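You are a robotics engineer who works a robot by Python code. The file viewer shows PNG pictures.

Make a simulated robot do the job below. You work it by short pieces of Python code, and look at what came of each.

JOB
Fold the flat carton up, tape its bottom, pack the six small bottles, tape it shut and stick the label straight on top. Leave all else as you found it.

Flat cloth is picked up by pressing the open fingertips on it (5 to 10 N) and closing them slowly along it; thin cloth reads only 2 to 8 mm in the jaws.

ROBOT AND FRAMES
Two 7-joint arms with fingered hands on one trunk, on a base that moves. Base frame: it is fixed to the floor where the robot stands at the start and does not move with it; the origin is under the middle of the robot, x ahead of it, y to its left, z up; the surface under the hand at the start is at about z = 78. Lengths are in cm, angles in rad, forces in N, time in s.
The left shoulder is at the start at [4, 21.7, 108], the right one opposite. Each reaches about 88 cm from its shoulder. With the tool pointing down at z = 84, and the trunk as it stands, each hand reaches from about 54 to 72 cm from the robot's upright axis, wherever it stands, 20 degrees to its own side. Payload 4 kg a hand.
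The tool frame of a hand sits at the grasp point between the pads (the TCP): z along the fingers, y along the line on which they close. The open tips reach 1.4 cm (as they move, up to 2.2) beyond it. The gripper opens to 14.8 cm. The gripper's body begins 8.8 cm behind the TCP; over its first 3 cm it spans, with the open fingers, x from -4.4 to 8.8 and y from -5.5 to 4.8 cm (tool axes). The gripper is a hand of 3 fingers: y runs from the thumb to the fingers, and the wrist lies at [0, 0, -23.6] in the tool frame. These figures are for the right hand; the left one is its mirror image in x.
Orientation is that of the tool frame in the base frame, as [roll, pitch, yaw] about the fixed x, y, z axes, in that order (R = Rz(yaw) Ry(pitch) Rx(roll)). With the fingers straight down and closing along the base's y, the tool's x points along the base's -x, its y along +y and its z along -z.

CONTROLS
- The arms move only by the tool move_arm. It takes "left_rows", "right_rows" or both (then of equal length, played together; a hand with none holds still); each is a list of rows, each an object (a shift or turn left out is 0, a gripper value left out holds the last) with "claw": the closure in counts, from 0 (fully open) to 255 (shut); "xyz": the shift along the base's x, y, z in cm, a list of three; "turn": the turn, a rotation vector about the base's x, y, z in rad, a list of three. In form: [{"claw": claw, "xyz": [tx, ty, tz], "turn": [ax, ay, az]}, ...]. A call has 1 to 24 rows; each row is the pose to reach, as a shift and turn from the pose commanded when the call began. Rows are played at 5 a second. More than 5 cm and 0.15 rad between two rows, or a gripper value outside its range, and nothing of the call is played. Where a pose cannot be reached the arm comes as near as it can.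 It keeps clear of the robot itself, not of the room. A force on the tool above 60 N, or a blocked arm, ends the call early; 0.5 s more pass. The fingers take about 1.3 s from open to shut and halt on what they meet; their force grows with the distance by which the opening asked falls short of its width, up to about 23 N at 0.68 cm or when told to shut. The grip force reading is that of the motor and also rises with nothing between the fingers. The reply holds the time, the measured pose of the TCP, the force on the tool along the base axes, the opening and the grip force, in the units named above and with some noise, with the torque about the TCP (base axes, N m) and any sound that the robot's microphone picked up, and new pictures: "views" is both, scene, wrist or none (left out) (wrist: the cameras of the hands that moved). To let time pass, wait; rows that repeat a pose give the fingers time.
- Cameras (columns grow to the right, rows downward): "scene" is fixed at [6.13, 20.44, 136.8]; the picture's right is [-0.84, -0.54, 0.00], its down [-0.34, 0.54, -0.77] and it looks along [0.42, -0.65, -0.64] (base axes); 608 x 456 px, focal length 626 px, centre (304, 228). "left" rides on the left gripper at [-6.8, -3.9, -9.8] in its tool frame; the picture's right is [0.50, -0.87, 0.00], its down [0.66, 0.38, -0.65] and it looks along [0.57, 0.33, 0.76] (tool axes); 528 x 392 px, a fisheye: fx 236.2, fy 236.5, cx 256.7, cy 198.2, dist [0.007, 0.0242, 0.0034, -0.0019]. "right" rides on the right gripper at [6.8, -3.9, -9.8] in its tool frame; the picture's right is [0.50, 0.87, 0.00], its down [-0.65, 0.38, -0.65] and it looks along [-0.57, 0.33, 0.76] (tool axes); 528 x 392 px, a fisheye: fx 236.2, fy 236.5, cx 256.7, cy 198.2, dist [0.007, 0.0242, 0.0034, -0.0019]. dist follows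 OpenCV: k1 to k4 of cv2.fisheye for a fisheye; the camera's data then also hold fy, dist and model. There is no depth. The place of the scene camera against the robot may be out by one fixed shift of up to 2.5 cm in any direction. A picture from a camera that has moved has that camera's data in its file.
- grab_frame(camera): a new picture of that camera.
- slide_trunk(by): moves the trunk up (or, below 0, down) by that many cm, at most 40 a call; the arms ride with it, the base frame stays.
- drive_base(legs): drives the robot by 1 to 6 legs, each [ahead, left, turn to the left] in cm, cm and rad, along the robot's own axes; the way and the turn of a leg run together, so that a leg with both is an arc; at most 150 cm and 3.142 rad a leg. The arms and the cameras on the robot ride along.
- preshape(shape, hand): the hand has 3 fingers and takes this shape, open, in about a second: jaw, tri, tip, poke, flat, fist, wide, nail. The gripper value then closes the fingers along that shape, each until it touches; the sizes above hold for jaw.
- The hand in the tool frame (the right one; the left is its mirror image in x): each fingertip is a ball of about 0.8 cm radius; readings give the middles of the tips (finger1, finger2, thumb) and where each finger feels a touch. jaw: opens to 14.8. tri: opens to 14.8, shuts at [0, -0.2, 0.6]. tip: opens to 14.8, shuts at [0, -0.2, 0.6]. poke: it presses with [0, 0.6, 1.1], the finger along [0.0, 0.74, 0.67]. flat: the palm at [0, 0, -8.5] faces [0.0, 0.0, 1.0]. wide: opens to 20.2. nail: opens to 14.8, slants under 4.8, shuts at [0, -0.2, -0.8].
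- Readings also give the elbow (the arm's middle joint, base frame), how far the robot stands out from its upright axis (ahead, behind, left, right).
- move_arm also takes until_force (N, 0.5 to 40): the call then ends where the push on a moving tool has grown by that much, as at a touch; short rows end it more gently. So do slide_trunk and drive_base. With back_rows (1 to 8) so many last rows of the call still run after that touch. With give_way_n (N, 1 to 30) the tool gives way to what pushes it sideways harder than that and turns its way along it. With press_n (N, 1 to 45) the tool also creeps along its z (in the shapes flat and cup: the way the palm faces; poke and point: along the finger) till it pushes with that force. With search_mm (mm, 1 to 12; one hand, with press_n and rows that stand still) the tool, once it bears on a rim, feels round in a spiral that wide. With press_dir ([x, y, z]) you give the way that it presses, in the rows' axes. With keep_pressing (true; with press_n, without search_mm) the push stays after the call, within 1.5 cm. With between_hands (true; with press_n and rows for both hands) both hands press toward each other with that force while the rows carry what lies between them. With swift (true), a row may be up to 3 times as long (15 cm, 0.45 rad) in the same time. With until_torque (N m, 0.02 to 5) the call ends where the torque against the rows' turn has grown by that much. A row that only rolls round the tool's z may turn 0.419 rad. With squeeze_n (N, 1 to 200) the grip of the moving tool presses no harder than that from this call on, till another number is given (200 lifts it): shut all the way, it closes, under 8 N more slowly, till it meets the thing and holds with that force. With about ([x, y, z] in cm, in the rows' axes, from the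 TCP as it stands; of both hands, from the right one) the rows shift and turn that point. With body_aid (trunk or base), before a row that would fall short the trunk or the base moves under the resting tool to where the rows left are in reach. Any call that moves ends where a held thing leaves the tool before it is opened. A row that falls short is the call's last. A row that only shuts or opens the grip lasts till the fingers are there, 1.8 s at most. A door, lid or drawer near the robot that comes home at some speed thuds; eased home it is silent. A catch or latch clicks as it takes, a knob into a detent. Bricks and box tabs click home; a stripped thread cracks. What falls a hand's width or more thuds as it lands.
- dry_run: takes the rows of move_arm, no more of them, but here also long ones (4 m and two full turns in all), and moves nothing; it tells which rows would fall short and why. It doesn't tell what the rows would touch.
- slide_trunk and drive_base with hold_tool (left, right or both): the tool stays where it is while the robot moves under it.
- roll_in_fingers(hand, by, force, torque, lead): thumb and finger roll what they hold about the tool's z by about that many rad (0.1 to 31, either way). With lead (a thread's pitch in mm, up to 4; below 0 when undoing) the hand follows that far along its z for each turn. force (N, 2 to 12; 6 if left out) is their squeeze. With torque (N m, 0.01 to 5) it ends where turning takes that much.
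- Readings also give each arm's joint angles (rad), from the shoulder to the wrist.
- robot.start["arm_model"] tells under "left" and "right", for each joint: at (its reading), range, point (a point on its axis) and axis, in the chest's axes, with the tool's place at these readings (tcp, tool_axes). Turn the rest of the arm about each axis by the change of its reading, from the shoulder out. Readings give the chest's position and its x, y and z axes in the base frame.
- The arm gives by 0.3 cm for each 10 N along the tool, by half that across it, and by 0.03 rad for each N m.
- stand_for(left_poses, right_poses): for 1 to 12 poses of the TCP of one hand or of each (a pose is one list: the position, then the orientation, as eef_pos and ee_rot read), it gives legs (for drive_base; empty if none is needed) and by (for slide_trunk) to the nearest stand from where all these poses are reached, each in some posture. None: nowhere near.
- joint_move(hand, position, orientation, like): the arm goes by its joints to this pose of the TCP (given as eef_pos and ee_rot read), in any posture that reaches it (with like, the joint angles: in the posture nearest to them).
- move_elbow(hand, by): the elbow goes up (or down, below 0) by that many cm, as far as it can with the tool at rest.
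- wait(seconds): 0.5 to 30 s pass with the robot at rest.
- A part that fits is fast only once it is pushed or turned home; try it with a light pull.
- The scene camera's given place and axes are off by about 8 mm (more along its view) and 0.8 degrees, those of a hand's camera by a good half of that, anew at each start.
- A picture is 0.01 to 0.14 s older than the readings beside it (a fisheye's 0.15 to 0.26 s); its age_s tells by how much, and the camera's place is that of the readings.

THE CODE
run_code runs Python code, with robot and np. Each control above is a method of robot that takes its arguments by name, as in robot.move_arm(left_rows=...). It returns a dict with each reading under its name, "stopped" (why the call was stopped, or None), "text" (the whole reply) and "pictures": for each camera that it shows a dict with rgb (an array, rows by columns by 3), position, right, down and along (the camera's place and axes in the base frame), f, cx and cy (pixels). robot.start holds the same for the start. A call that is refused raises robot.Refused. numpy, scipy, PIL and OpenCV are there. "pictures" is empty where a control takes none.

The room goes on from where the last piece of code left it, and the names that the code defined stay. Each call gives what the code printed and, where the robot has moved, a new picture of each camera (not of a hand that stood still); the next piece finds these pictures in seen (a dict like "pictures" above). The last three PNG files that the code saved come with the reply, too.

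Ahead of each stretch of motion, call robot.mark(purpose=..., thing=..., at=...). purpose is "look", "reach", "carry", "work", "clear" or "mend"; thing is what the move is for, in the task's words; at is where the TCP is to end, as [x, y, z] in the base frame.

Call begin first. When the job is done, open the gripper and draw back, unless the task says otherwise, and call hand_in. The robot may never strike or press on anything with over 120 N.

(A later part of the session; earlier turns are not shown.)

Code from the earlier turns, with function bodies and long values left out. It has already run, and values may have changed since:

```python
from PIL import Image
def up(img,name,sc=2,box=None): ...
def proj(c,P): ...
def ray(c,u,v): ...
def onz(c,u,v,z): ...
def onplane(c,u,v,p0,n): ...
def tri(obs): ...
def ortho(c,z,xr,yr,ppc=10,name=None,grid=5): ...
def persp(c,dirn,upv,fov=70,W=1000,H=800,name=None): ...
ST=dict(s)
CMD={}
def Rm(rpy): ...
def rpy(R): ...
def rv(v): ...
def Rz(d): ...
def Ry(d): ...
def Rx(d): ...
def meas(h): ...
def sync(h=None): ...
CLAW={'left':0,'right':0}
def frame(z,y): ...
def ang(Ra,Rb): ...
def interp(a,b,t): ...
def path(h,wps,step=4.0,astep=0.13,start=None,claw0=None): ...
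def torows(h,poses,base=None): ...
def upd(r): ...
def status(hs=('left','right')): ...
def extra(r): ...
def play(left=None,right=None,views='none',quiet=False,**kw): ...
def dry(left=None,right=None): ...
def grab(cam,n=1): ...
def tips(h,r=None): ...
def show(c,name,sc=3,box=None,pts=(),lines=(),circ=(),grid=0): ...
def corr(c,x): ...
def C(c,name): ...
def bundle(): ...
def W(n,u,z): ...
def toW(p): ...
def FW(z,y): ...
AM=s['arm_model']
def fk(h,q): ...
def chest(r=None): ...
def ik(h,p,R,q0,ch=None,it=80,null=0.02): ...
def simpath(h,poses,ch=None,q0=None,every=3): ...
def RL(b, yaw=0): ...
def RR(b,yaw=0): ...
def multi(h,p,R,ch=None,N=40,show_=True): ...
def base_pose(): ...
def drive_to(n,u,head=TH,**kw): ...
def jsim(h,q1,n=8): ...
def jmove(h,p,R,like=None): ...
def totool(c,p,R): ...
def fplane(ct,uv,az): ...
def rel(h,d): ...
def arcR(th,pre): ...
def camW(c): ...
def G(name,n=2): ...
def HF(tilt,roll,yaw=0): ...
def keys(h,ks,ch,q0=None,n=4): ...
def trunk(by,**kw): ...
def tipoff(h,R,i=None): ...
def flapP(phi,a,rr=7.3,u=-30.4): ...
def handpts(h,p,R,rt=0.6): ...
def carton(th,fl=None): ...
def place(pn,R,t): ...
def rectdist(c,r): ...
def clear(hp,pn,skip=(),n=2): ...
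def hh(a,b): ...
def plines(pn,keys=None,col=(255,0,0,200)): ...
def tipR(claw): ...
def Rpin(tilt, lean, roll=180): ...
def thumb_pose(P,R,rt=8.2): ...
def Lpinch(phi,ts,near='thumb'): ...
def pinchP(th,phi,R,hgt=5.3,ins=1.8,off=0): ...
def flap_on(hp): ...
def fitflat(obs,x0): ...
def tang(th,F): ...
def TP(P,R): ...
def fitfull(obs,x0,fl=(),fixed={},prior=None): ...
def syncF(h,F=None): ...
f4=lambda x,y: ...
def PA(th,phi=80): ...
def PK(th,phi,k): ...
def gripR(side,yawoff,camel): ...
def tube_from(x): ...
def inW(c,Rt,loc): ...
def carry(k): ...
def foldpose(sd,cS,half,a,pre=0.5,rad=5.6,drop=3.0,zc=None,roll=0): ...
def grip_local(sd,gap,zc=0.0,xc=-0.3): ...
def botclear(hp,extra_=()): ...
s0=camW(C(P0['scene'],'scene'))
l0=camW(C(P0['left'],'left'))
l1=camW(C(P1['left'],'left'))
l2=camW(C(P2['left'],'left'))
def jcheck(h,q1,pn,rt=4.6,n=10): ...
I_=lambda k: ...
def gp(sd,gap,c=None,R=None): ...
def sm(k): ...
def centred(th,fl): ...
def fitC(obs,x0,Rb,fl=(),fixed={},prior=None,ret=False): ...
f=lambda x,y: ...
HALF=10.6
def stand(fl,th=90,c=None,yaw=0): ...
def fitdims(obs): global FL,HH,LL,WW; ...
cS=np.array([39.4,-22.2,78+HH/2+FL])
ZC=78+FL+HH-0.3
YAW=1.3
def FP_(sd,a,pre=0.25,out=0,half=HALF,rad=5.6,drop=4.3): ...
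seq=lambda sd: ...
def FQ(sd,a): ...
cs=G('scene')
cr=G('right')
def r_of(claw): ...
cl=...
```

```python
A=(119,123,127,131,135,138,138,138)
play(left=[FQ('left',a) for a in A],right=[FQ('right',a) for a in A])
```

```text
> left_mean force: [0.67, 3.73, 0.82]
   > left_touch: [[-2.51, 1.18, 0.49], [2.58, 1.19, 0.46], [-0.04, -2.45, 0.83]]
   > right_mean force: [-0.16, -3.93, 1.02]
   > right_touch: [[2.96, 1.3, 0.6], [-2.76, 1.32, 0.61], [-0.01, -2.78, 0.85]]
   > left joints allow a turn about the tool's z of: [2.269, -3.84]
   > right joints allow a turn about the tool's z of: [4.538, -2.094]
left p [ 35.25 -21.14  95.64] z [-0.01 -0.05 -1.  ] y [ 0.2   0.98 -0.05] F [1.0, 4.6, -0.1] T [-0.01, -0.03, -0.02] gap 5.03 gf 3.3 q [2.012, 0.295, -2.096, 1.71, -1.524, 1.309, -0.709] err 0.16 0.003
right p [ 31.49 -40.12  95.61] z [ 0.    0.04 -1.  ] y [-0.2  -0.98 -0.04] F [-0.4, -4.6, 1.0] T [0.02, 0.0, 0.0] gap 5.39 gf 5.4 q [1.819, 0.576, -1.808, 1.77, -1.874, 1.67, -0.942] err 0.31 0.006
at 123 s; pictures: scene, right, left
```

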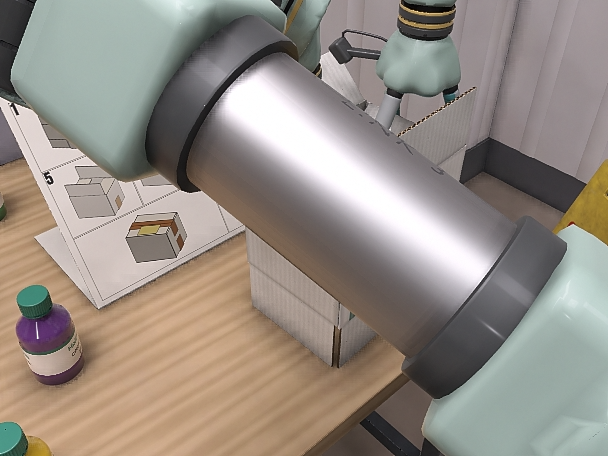

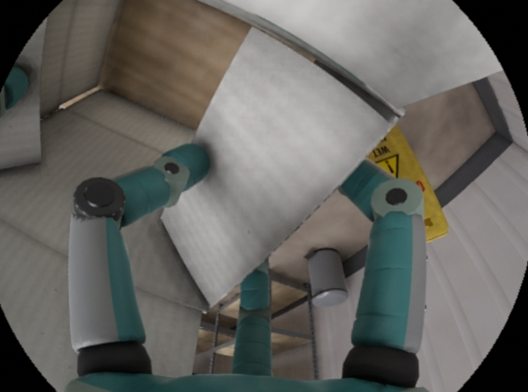

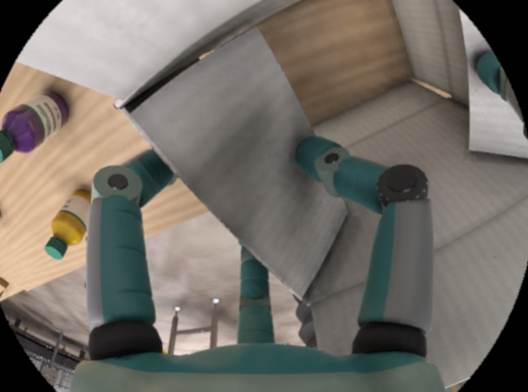

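```python
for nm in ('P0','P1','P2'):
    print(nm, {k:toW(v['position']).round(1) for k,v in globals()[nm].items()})
for nm in ('s0','l0','l1','l2'):
    print(nm, np.round(globals()[nm]['position'],1))
g=np.array([60,48,80.])
ims=[]
for c in (l0,l1,l2):
    v=persp(c,g-np.asarray(c['position']),[0,0,1],fov=50,W=600,H=500); ims.append(v['rgb'])
Image.fromarray(np.concatenate(ims,1)).save('a.png')
show(s0,'b.png',sc=4,box=(0,0,330,320))
```

```text
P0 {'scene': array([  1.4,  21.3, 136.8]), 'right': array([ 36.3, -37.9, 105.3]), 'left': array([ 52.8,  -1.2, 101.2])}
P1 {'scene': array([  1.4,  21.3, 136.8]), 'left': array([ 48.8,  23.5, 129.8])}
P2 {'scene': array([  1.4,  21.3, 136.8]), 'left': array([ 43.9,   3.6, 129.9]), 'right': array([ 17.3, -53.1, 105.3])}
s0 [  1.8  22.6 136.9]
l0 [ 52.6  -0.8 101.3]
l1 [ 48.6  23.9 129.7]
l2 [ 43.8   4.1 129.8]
at 123 s; pictures: a.png, b.png
```

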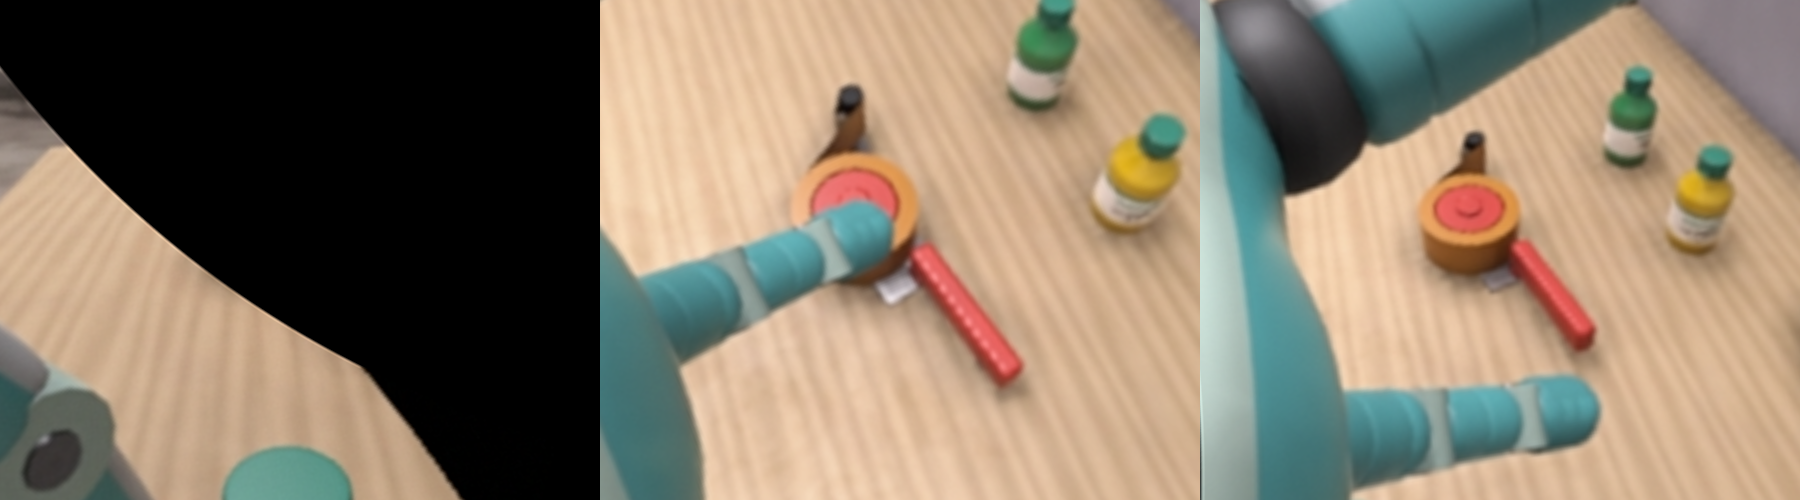

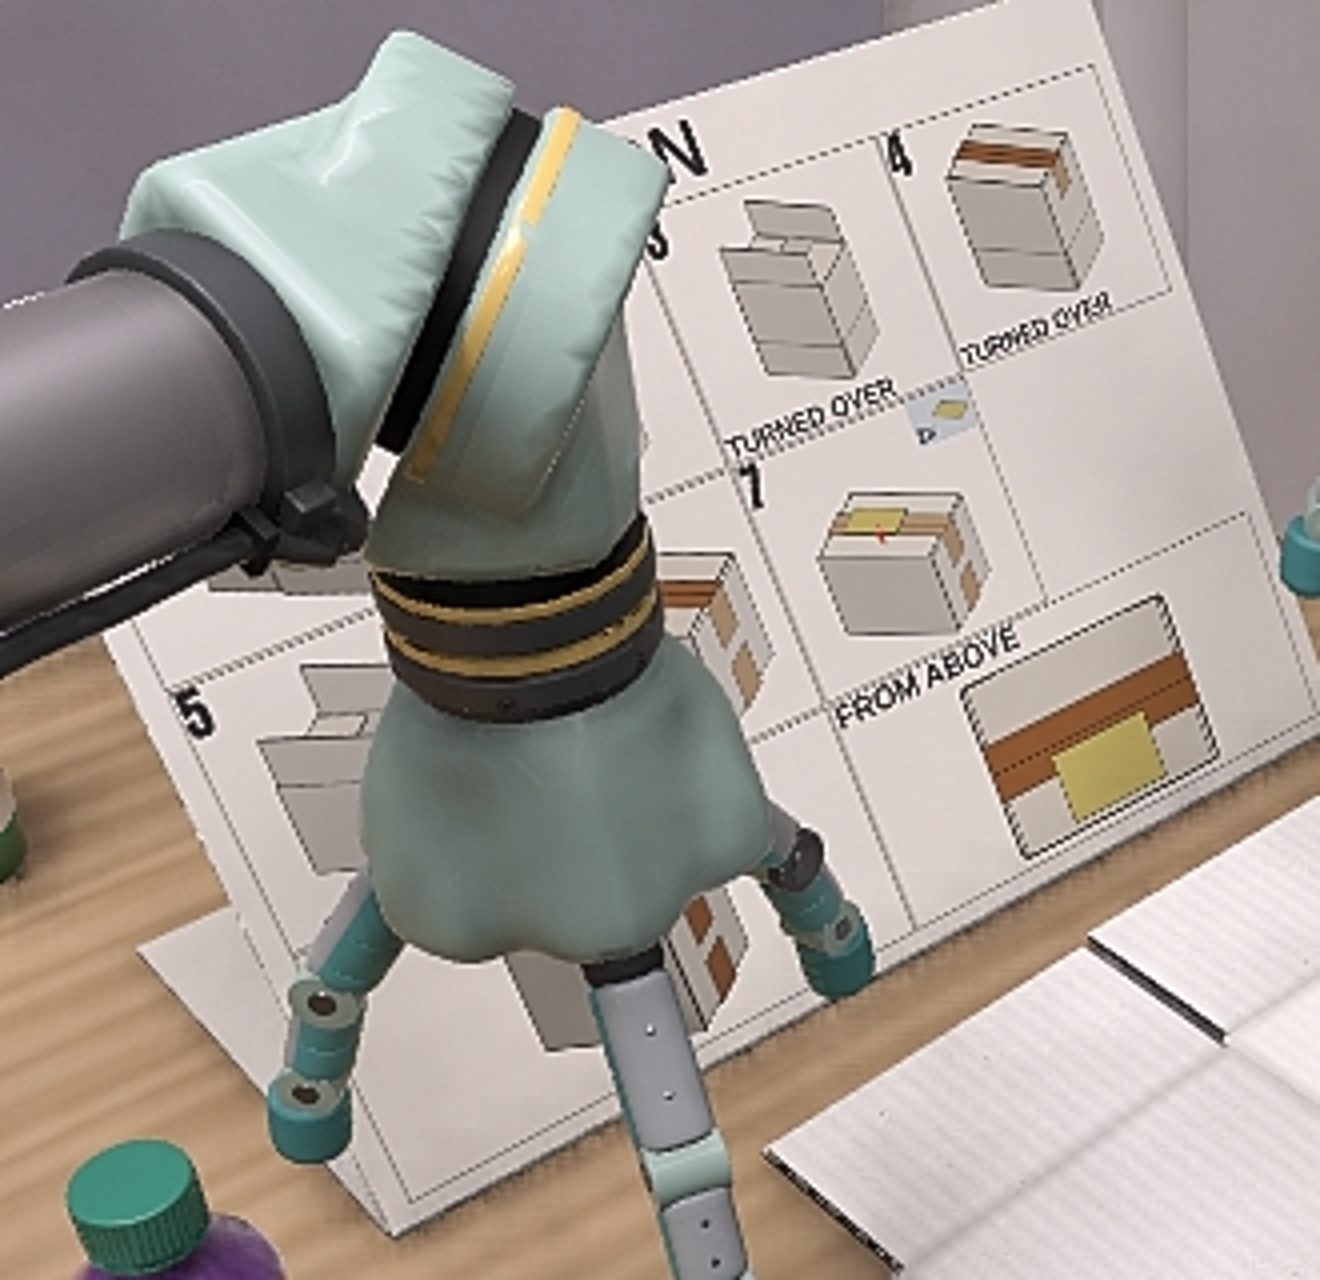

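```python
g=np.array([61,50,81.])
ims=[];VV=[]
for c in (l1,l2):
    v=persp(c,g-np.asarray(c['position']),[0,0,1],fov=30 if c is l1 else 24,W=900,H=1000); ims.append(v['rgb']); VV.append(v)
Image.fromarray(np.concatenate(ims,1)).save('a.png')
```

```text
at 123 s; pictures: a.png
```

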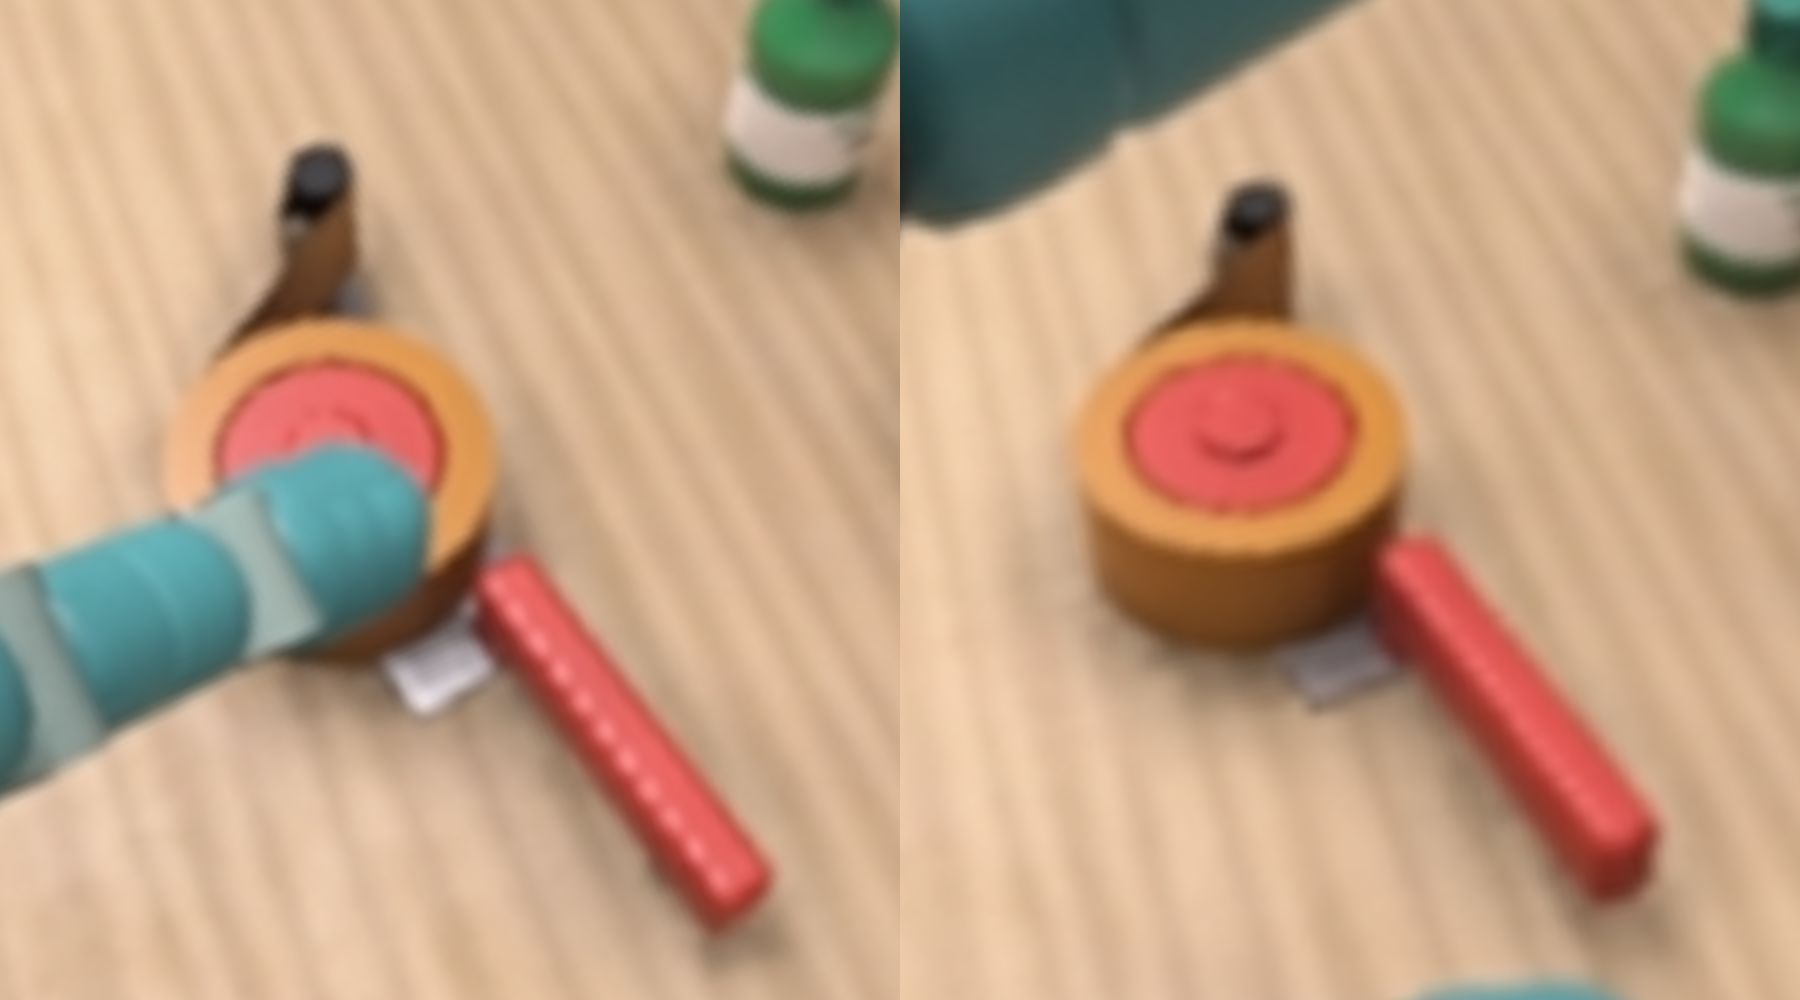

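```python
print(np.array(AM['left']['range']).T); print(np.array(AM['right']['range']).T)
print({k:v for k,v in ST.items() if 'stands' in k or 'down, up' in k or 'chest' in k})
def turnrows(h,dyaw,dc,lift=0.8,n=14):
    p0,R0=CMD[h]; c=W(*cS); out=[]
    for i in range(1,n+1):
        t=i/n; s=t*t*(3-2*t)*0.35+t*0.65
        Rq=Rz(dyaw*s); z=lift*min(1,i/1.5,(n-i)/1.5)
        out.append((c+W(*dc)*s+Rq@(p0-c)+[0,0,z],Rq@R0,CLAW[h]))
    return out
for dy in (88.7,-91.3):
    print('==',dy)
    Lr=turnrows('left',dy,(0,2,0),n=16); Rr=turnrows('right',dy,(0,2,0),n=16)
    dry(Lr,Rr)
    simpath('left',Lr,every=8); simpath('right',Rr,every=8)
```

```text
[[-1.15 -0.4  -2.57  0.03 -2.86 -2.86 -3.  ]
 [ 2.97  2.57  2.57  2.51  2.86  2.86  3.  ]]
[[-1.15 -0.4  -2.57  0.03 -2.86 -2.86 -3.  ]
 [ 2.97  2.57  2.57  2.51  2.86  2.86  3.  ]]
{'trunk travel left (down, up)': [-32.3, 18.2], 'stands out': [59.2, 27.6, 36.9, 46.2], 'chest position': [-13.29, -15.28, 115.68], 'chest axes': [[0.975, -0.2223, -0.0049], [0.2223, 0.975, 0.0003], [0.0047, -0.0014, 1.0]]}
== 88.7
every row is in reach
left fingertips at the last pose, as now bent (base frame): [[23.3, -23.7, 95.1], [22.1, -28.7, 95.1], [27.4, -27.2, 95.3]]
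right fingertips at the last pose, as now bent (base frame): [[45.8, -28.4, 95.0], [44.5, -33.9, 95.1], [40.2, -30.0, 95.3]]
0 q [ 1.99  0.3  -2.05  1.71 -1.56  1.36 -0.63] err 0.0 0.00 elbowW [ 27.  12. 129.] wristW [ 38. -11. 120.]
8 q [ 1.9   0.31 -1.83  1.96 -1.82  1.53  0.47] err 0.0 0.00 elbowW [ 28.  13. 126.] wristW [ 31. -14. 120.]
15 q [ 1.84  0.16 -1.76  1.92 -1.9   1.62  1.23] err 0.0 0.00 elbowW [ 29.   7. 125.] wristW [ 29. -20. 119.]
0 q [ 1.82  0.57 -1.81  1.73 -1.86  1.67 -1.05] err 0.0 0.00 elbowW [ 26. -56. 123.] wristW [ 40. -33. 120.]
8 q [ 1.8   0.32 -1.84  1.3  -1.79  1.73 -2.09] err 0.0 0.00 elbowW [ 29. -48. 123.] wristW [ 48. -28. 120.]
15 q [ 1.78  0.09 -1.89  1.02 -1.74  1.76 -2.81] err 0.0 0.00 elbowW [ 30. -40. 122.] wristW [ 50. -20. 119.]
== -91.3
every row is in reach
left fingertips at the last pose, as now bent (base frame): [[44.2, -33.7, 95.1], [45.4, -28.7, 95.1], [40.1, -30.1, 95.3]]
right fingertips at the last pose, as now bent (base frame): [[22.2, -28.9, 95.0], [23.5, -23.3, 95.1], [27.8, -27.2, 95.3]]
0 q [ 1.98  0.29 -2.05  1.64 -1.55  1.38 -0.83] err 0.0 0.00 elbowW [ 27.  12. 129.] wristW [ 40. -11. 120.]
8 q [ 1.82  0.15 -1.9   1.18 -1.69  1.68 -2.01] err 0.0 0.00 elbowW [ 30.   7. 124.] wristW [ 48. -14. 120.]
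15 q [ 1.76 -0.06 -1.89  0.85 -1.73  1.79 -2.85] err 0.0 0.00 elbowW [ 30.  -1. 122.] wristW [ 50. -20. 119.]
0 q [ 1.81  0.59 -1.79  1.79 -1.88  1.68 -0.86] err 0.0 0.00 elbowW [ 25. -57. 123.] wristW [ 39. -33. 120.]
8 q [ 1.78  0.54 -1.69  2.06 -1.99  1.74  0.3 ] err 0.0 0.00 elbowW [ 27. -55. 122.] wristW [ 31. -28. 120.]
15 q [ 1.76  0.32 -1.68  2.03 -2.02  1.75  1.16] err 0.0 0.00 elbowW [ 29. -48. 122.] wristW [ 29. -20. 119.]
at 123 s; pictures: scene
```

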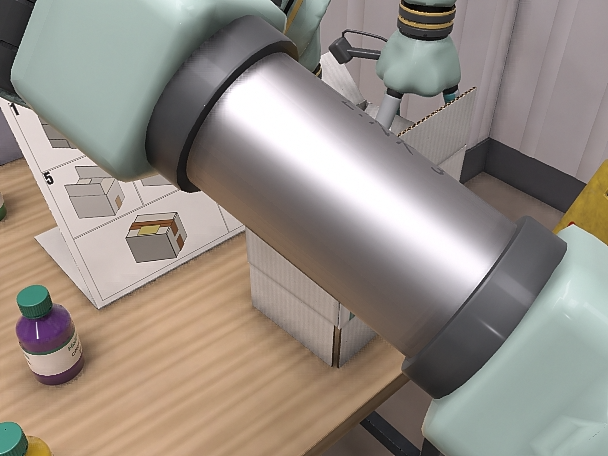

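```python
cl=G('left',3); cr=G('right',3)
L=[]
for a,col in ((125,(0,0,255,200)),(138,(255,0,0,200))):
    pn=stand({'bL':-a,'bR':-a,'bT':45},yaw=YAW); L+=plines(pn,['bL','bR'],col)
L+=plines(pn,['bG','bT','G','T'],(0,160,0,200))
show(cl,'l.png',sc=2.4,lines=L,grid=40); show(cr,'r.png',sc=2.4,lines=L,grid=40)
```

```text
at 123 s; pictures: l.png, r.png
```

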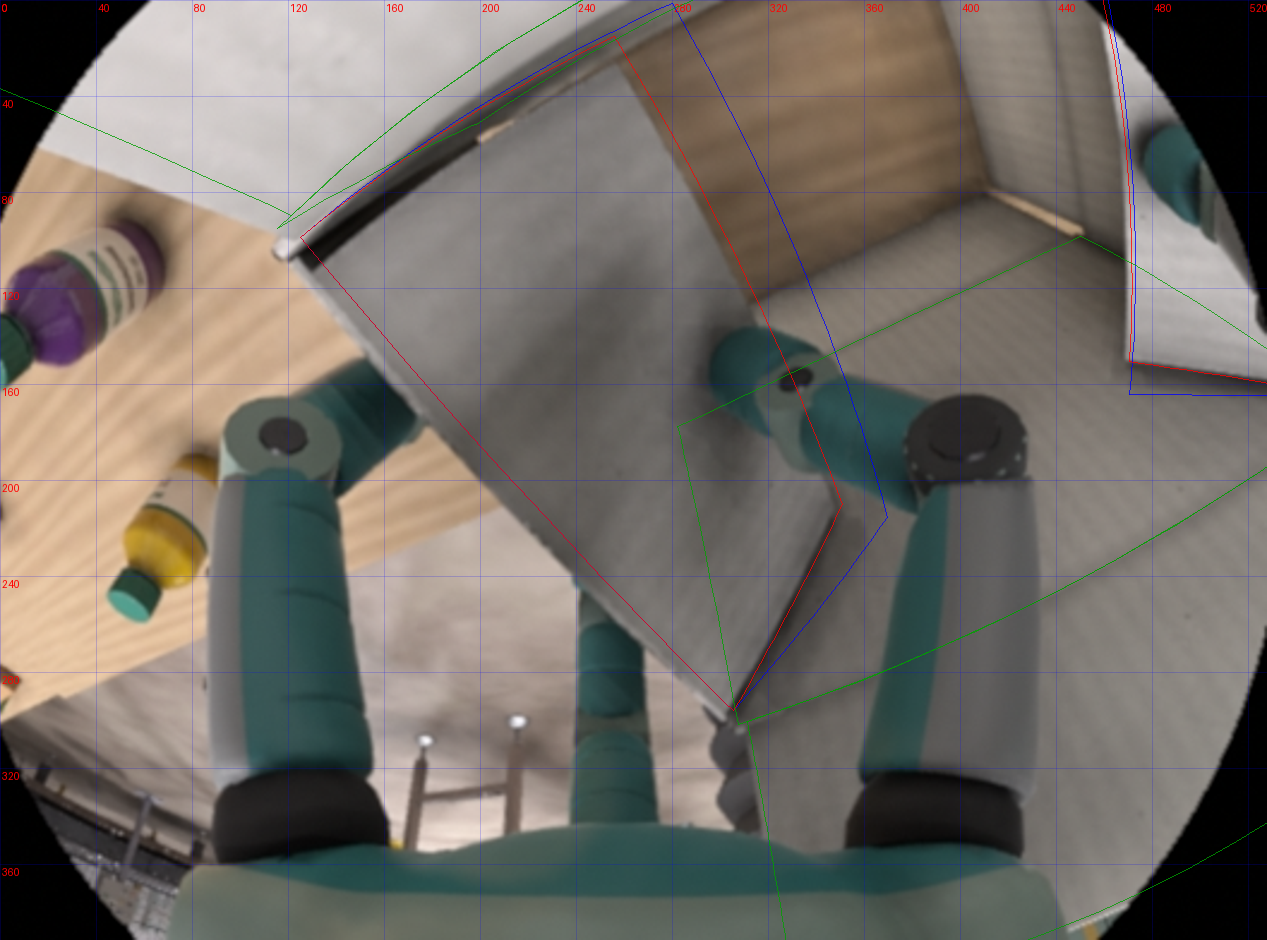

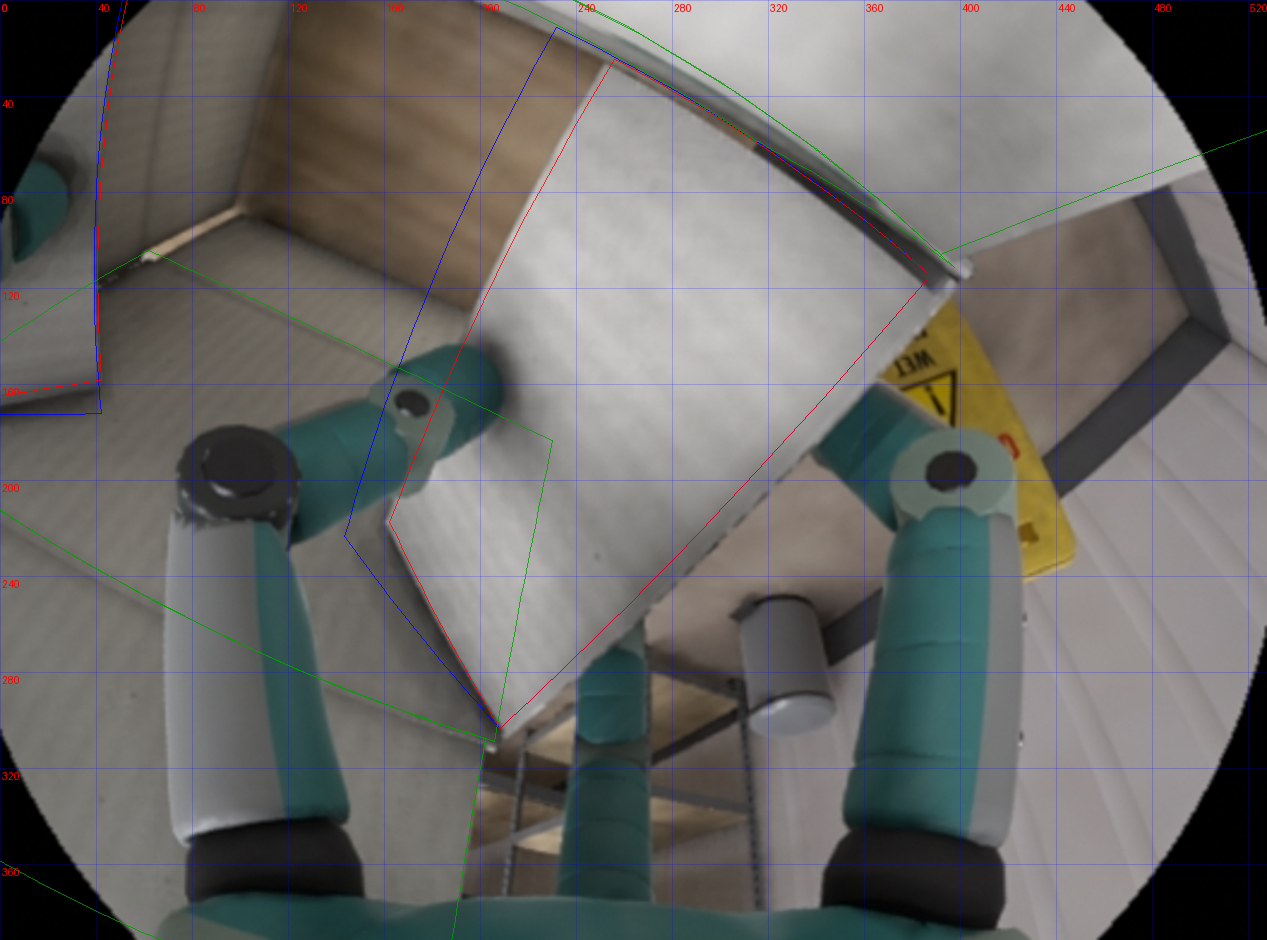

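```python
Lr=turnrows('left',88.7,(0,2,0),n=16); Rr=turnrows('right',88.7,(0,2,0),n=16)
robot.mark(purpose='carry',thing='turn the carton so its long flaps face the hands',at=[float(x) for x in Lr[-1][0]])
play(left=Lr+[Lr[-1]]*2,right=Rr+[Rr[-1]]*2)
cS=np.array([39.4,-20.2,92.17]); YAW=90.
cs=G('scene'); cl=G('left'); cr=G('right')
pn=stand({'bL':-138,'bR':-138,'bT':45},yaw=YAW); L=plines(pn)
show(cs,'s.png',sc=2,lines=L); show(cl,'l.png',sc=2,lines=L); show(cr,'r.png',sc=2,lines=L)
```

```text
> left_mean force: [-1.38, 2.05, 4.1]
   > left_touch: [[-2.92, 1.06, 0.65], [2.72, 1.3, 0.54], [0.0, -2.92, 0.94]]
   > right_mean force: [1.26, -2.12, 4.04]
   > right_touch: [[2.81, 1.35, 0.6], -, [-0.04, -2.89, 1.03]]
   > left joints allow a turn about the tool's z of: [4.189, -1.745]
   > right joints allow a turn about the tool's z of: [5.934, -0.175]
left p [ 24.28 -26.5   95.9 ] z [ 0.05 -0.01 -1.  ] y [-0.97  0.23 -0.05] F [-1.5, 1.7, 3.3] T [-0.06, 0.0, -0.1] gap 5.24 gf 0.6 q [2.089, 0.091, -2.018, 1.939, -1.581, 1.257, 1.297] err 0.30 0.007
right p [ 43.24 -30.76  95.9 ] z [-0.05  0.01 -1.  ] y [ 0.97 -0.22 -0.05] F [1.9, -2.7, 3.2] T [0.01, 0.05, -0.05] gap 5.34 gf 0.4 q [1.808, 0.082, -1.922, 1.028, -1.695, 1.744, -2.808] err 0.16 0.003
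at 127 s; pictures: scene, right, left, s.png, l.png, r.png
```

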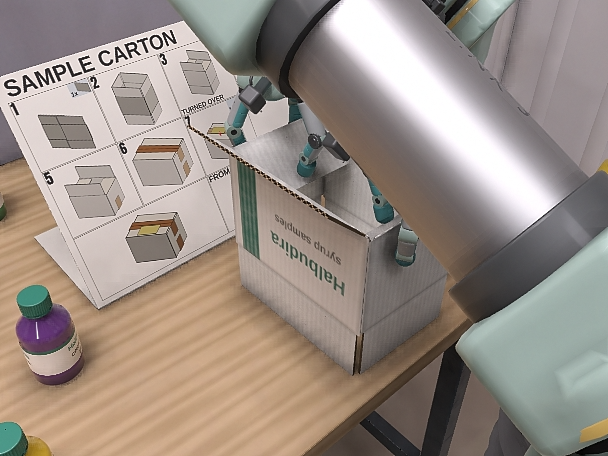

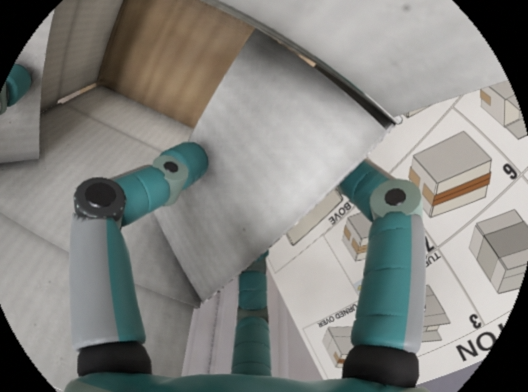

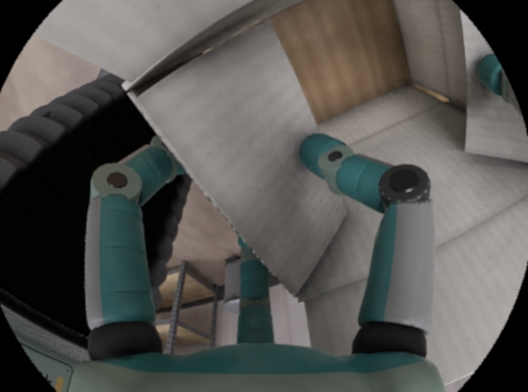

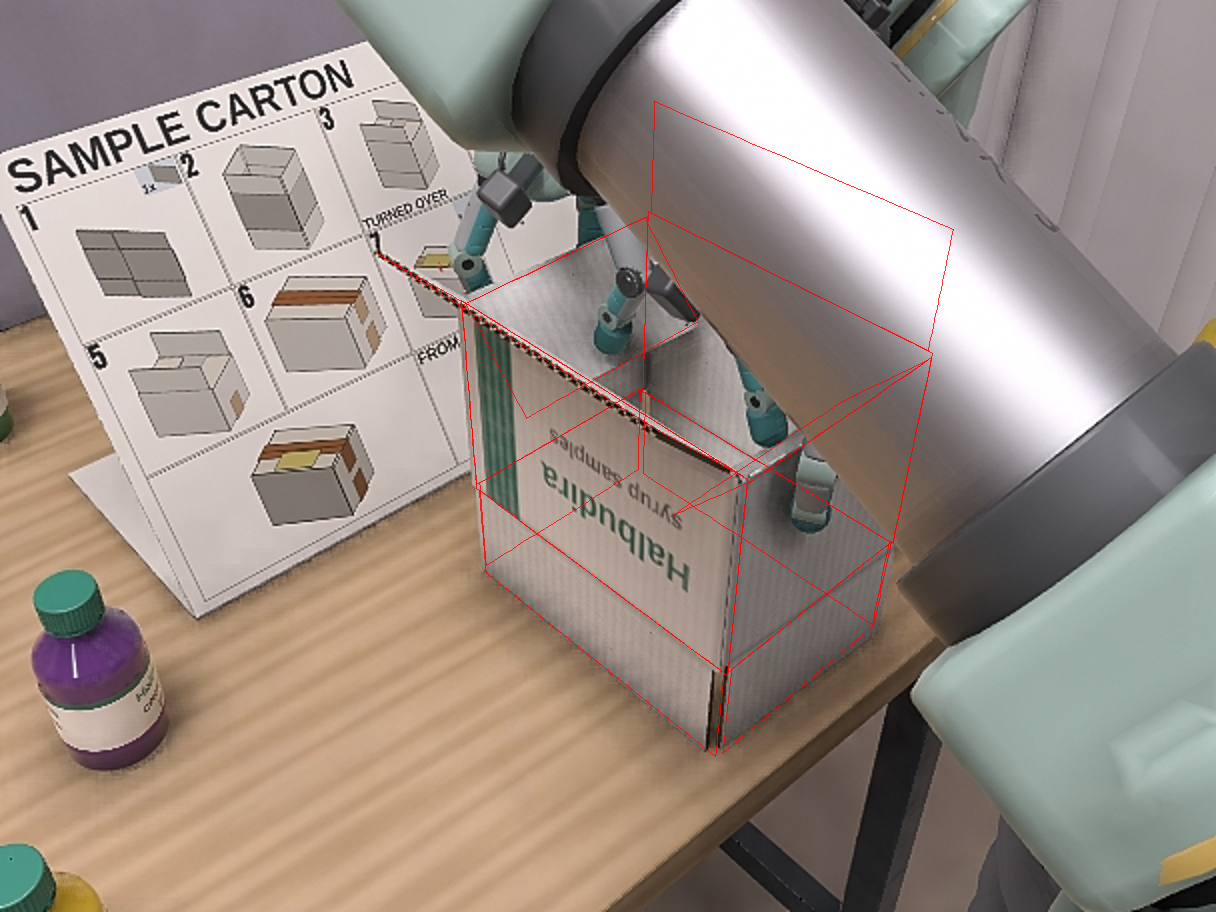

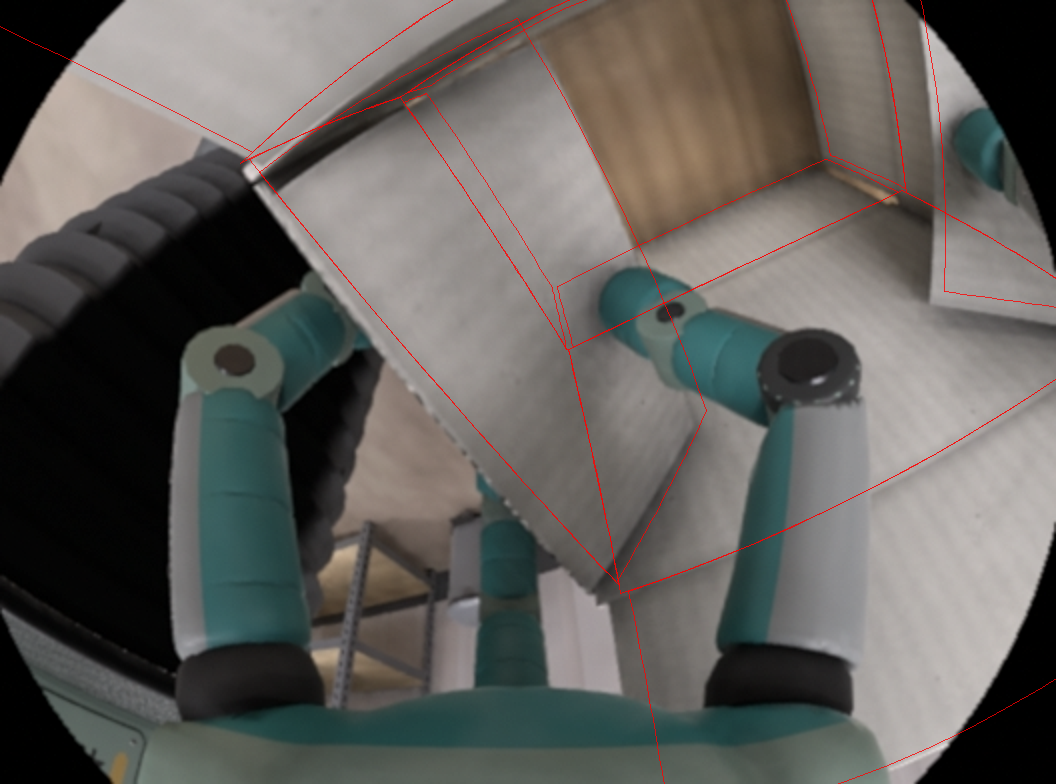

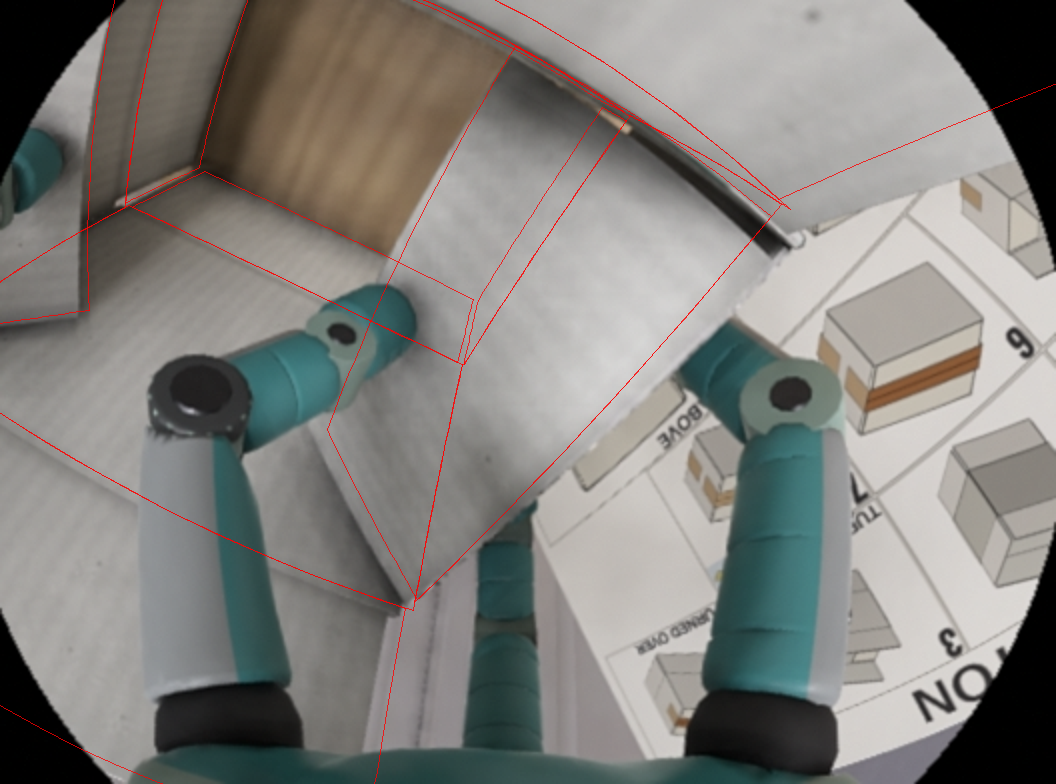

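```python
c4=255*(1-(4.1-0.8)/7.4)
robot.mark(purpose='clear',thing='let go of the short bottom flaps',at=[float(x) for x in rel('left',(0,0,7))])
Lr=path('left',[(rel('left',(-0.15,0,0.8)),None,c4+5,2),(rel('left',(-0.3,0,7)),None,c4,3)])
Rr=path('right',[(rel('right',(0.15,0,0.8)),None,c4+5,2),(rel('right',(0.3,0,7)),None,c4,3)])
play(left=Lr,right=Rr)
cs=G('scene'); cl=G('left'); cr=G('right')
pn=stand({'bL':-88,'bR':-88,'bT':45},yaw=YAW); L=plines(pn,['bL','bR','bT','bG'])
show(cs,'s.png',sc=3,lines=L,box=(150,40,500,400),grid=20); show(cl,'l.png',sc=2.4,lines=L,grid=40); show(cr,'r.png',sc=2.4,lines=L,grid=40)
```

```text
> left joints allow a turn about the tool's z of: [4.014, -1.92]
   > right joints allow a turn about the tool's z of: [5.934, 0.0]
left p [ 24.15 -26.44 102.55] z [ 0.05 -0.01 -1.  ] y [-0.97  0.23 -0.05] F [0.0, -0.3, 0.5] T [0.01, 0.01, -0.02] gap 6.72 gf 0.0 q [2.201, 0.126, -1.937, 1.895, -1.468, 1.381, 1.157] err 0.26 0.008
right p [ 43.67 -30.84 102.58] z [-0.05  0.01 -1.  ] y [ 0.97 -0.22 -0.05] F [-0.1, 0.2, -0.8] T [0.04, 0.01, 0.01] gap 6.63 gf 0.1 q [1.918, 0.049, -1.936, 0.93, -1.655, 1.878, -2.939] err 0.30 0.002
at 128 s; pictures: scene, right, left, s.png, l.png, r.png
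```

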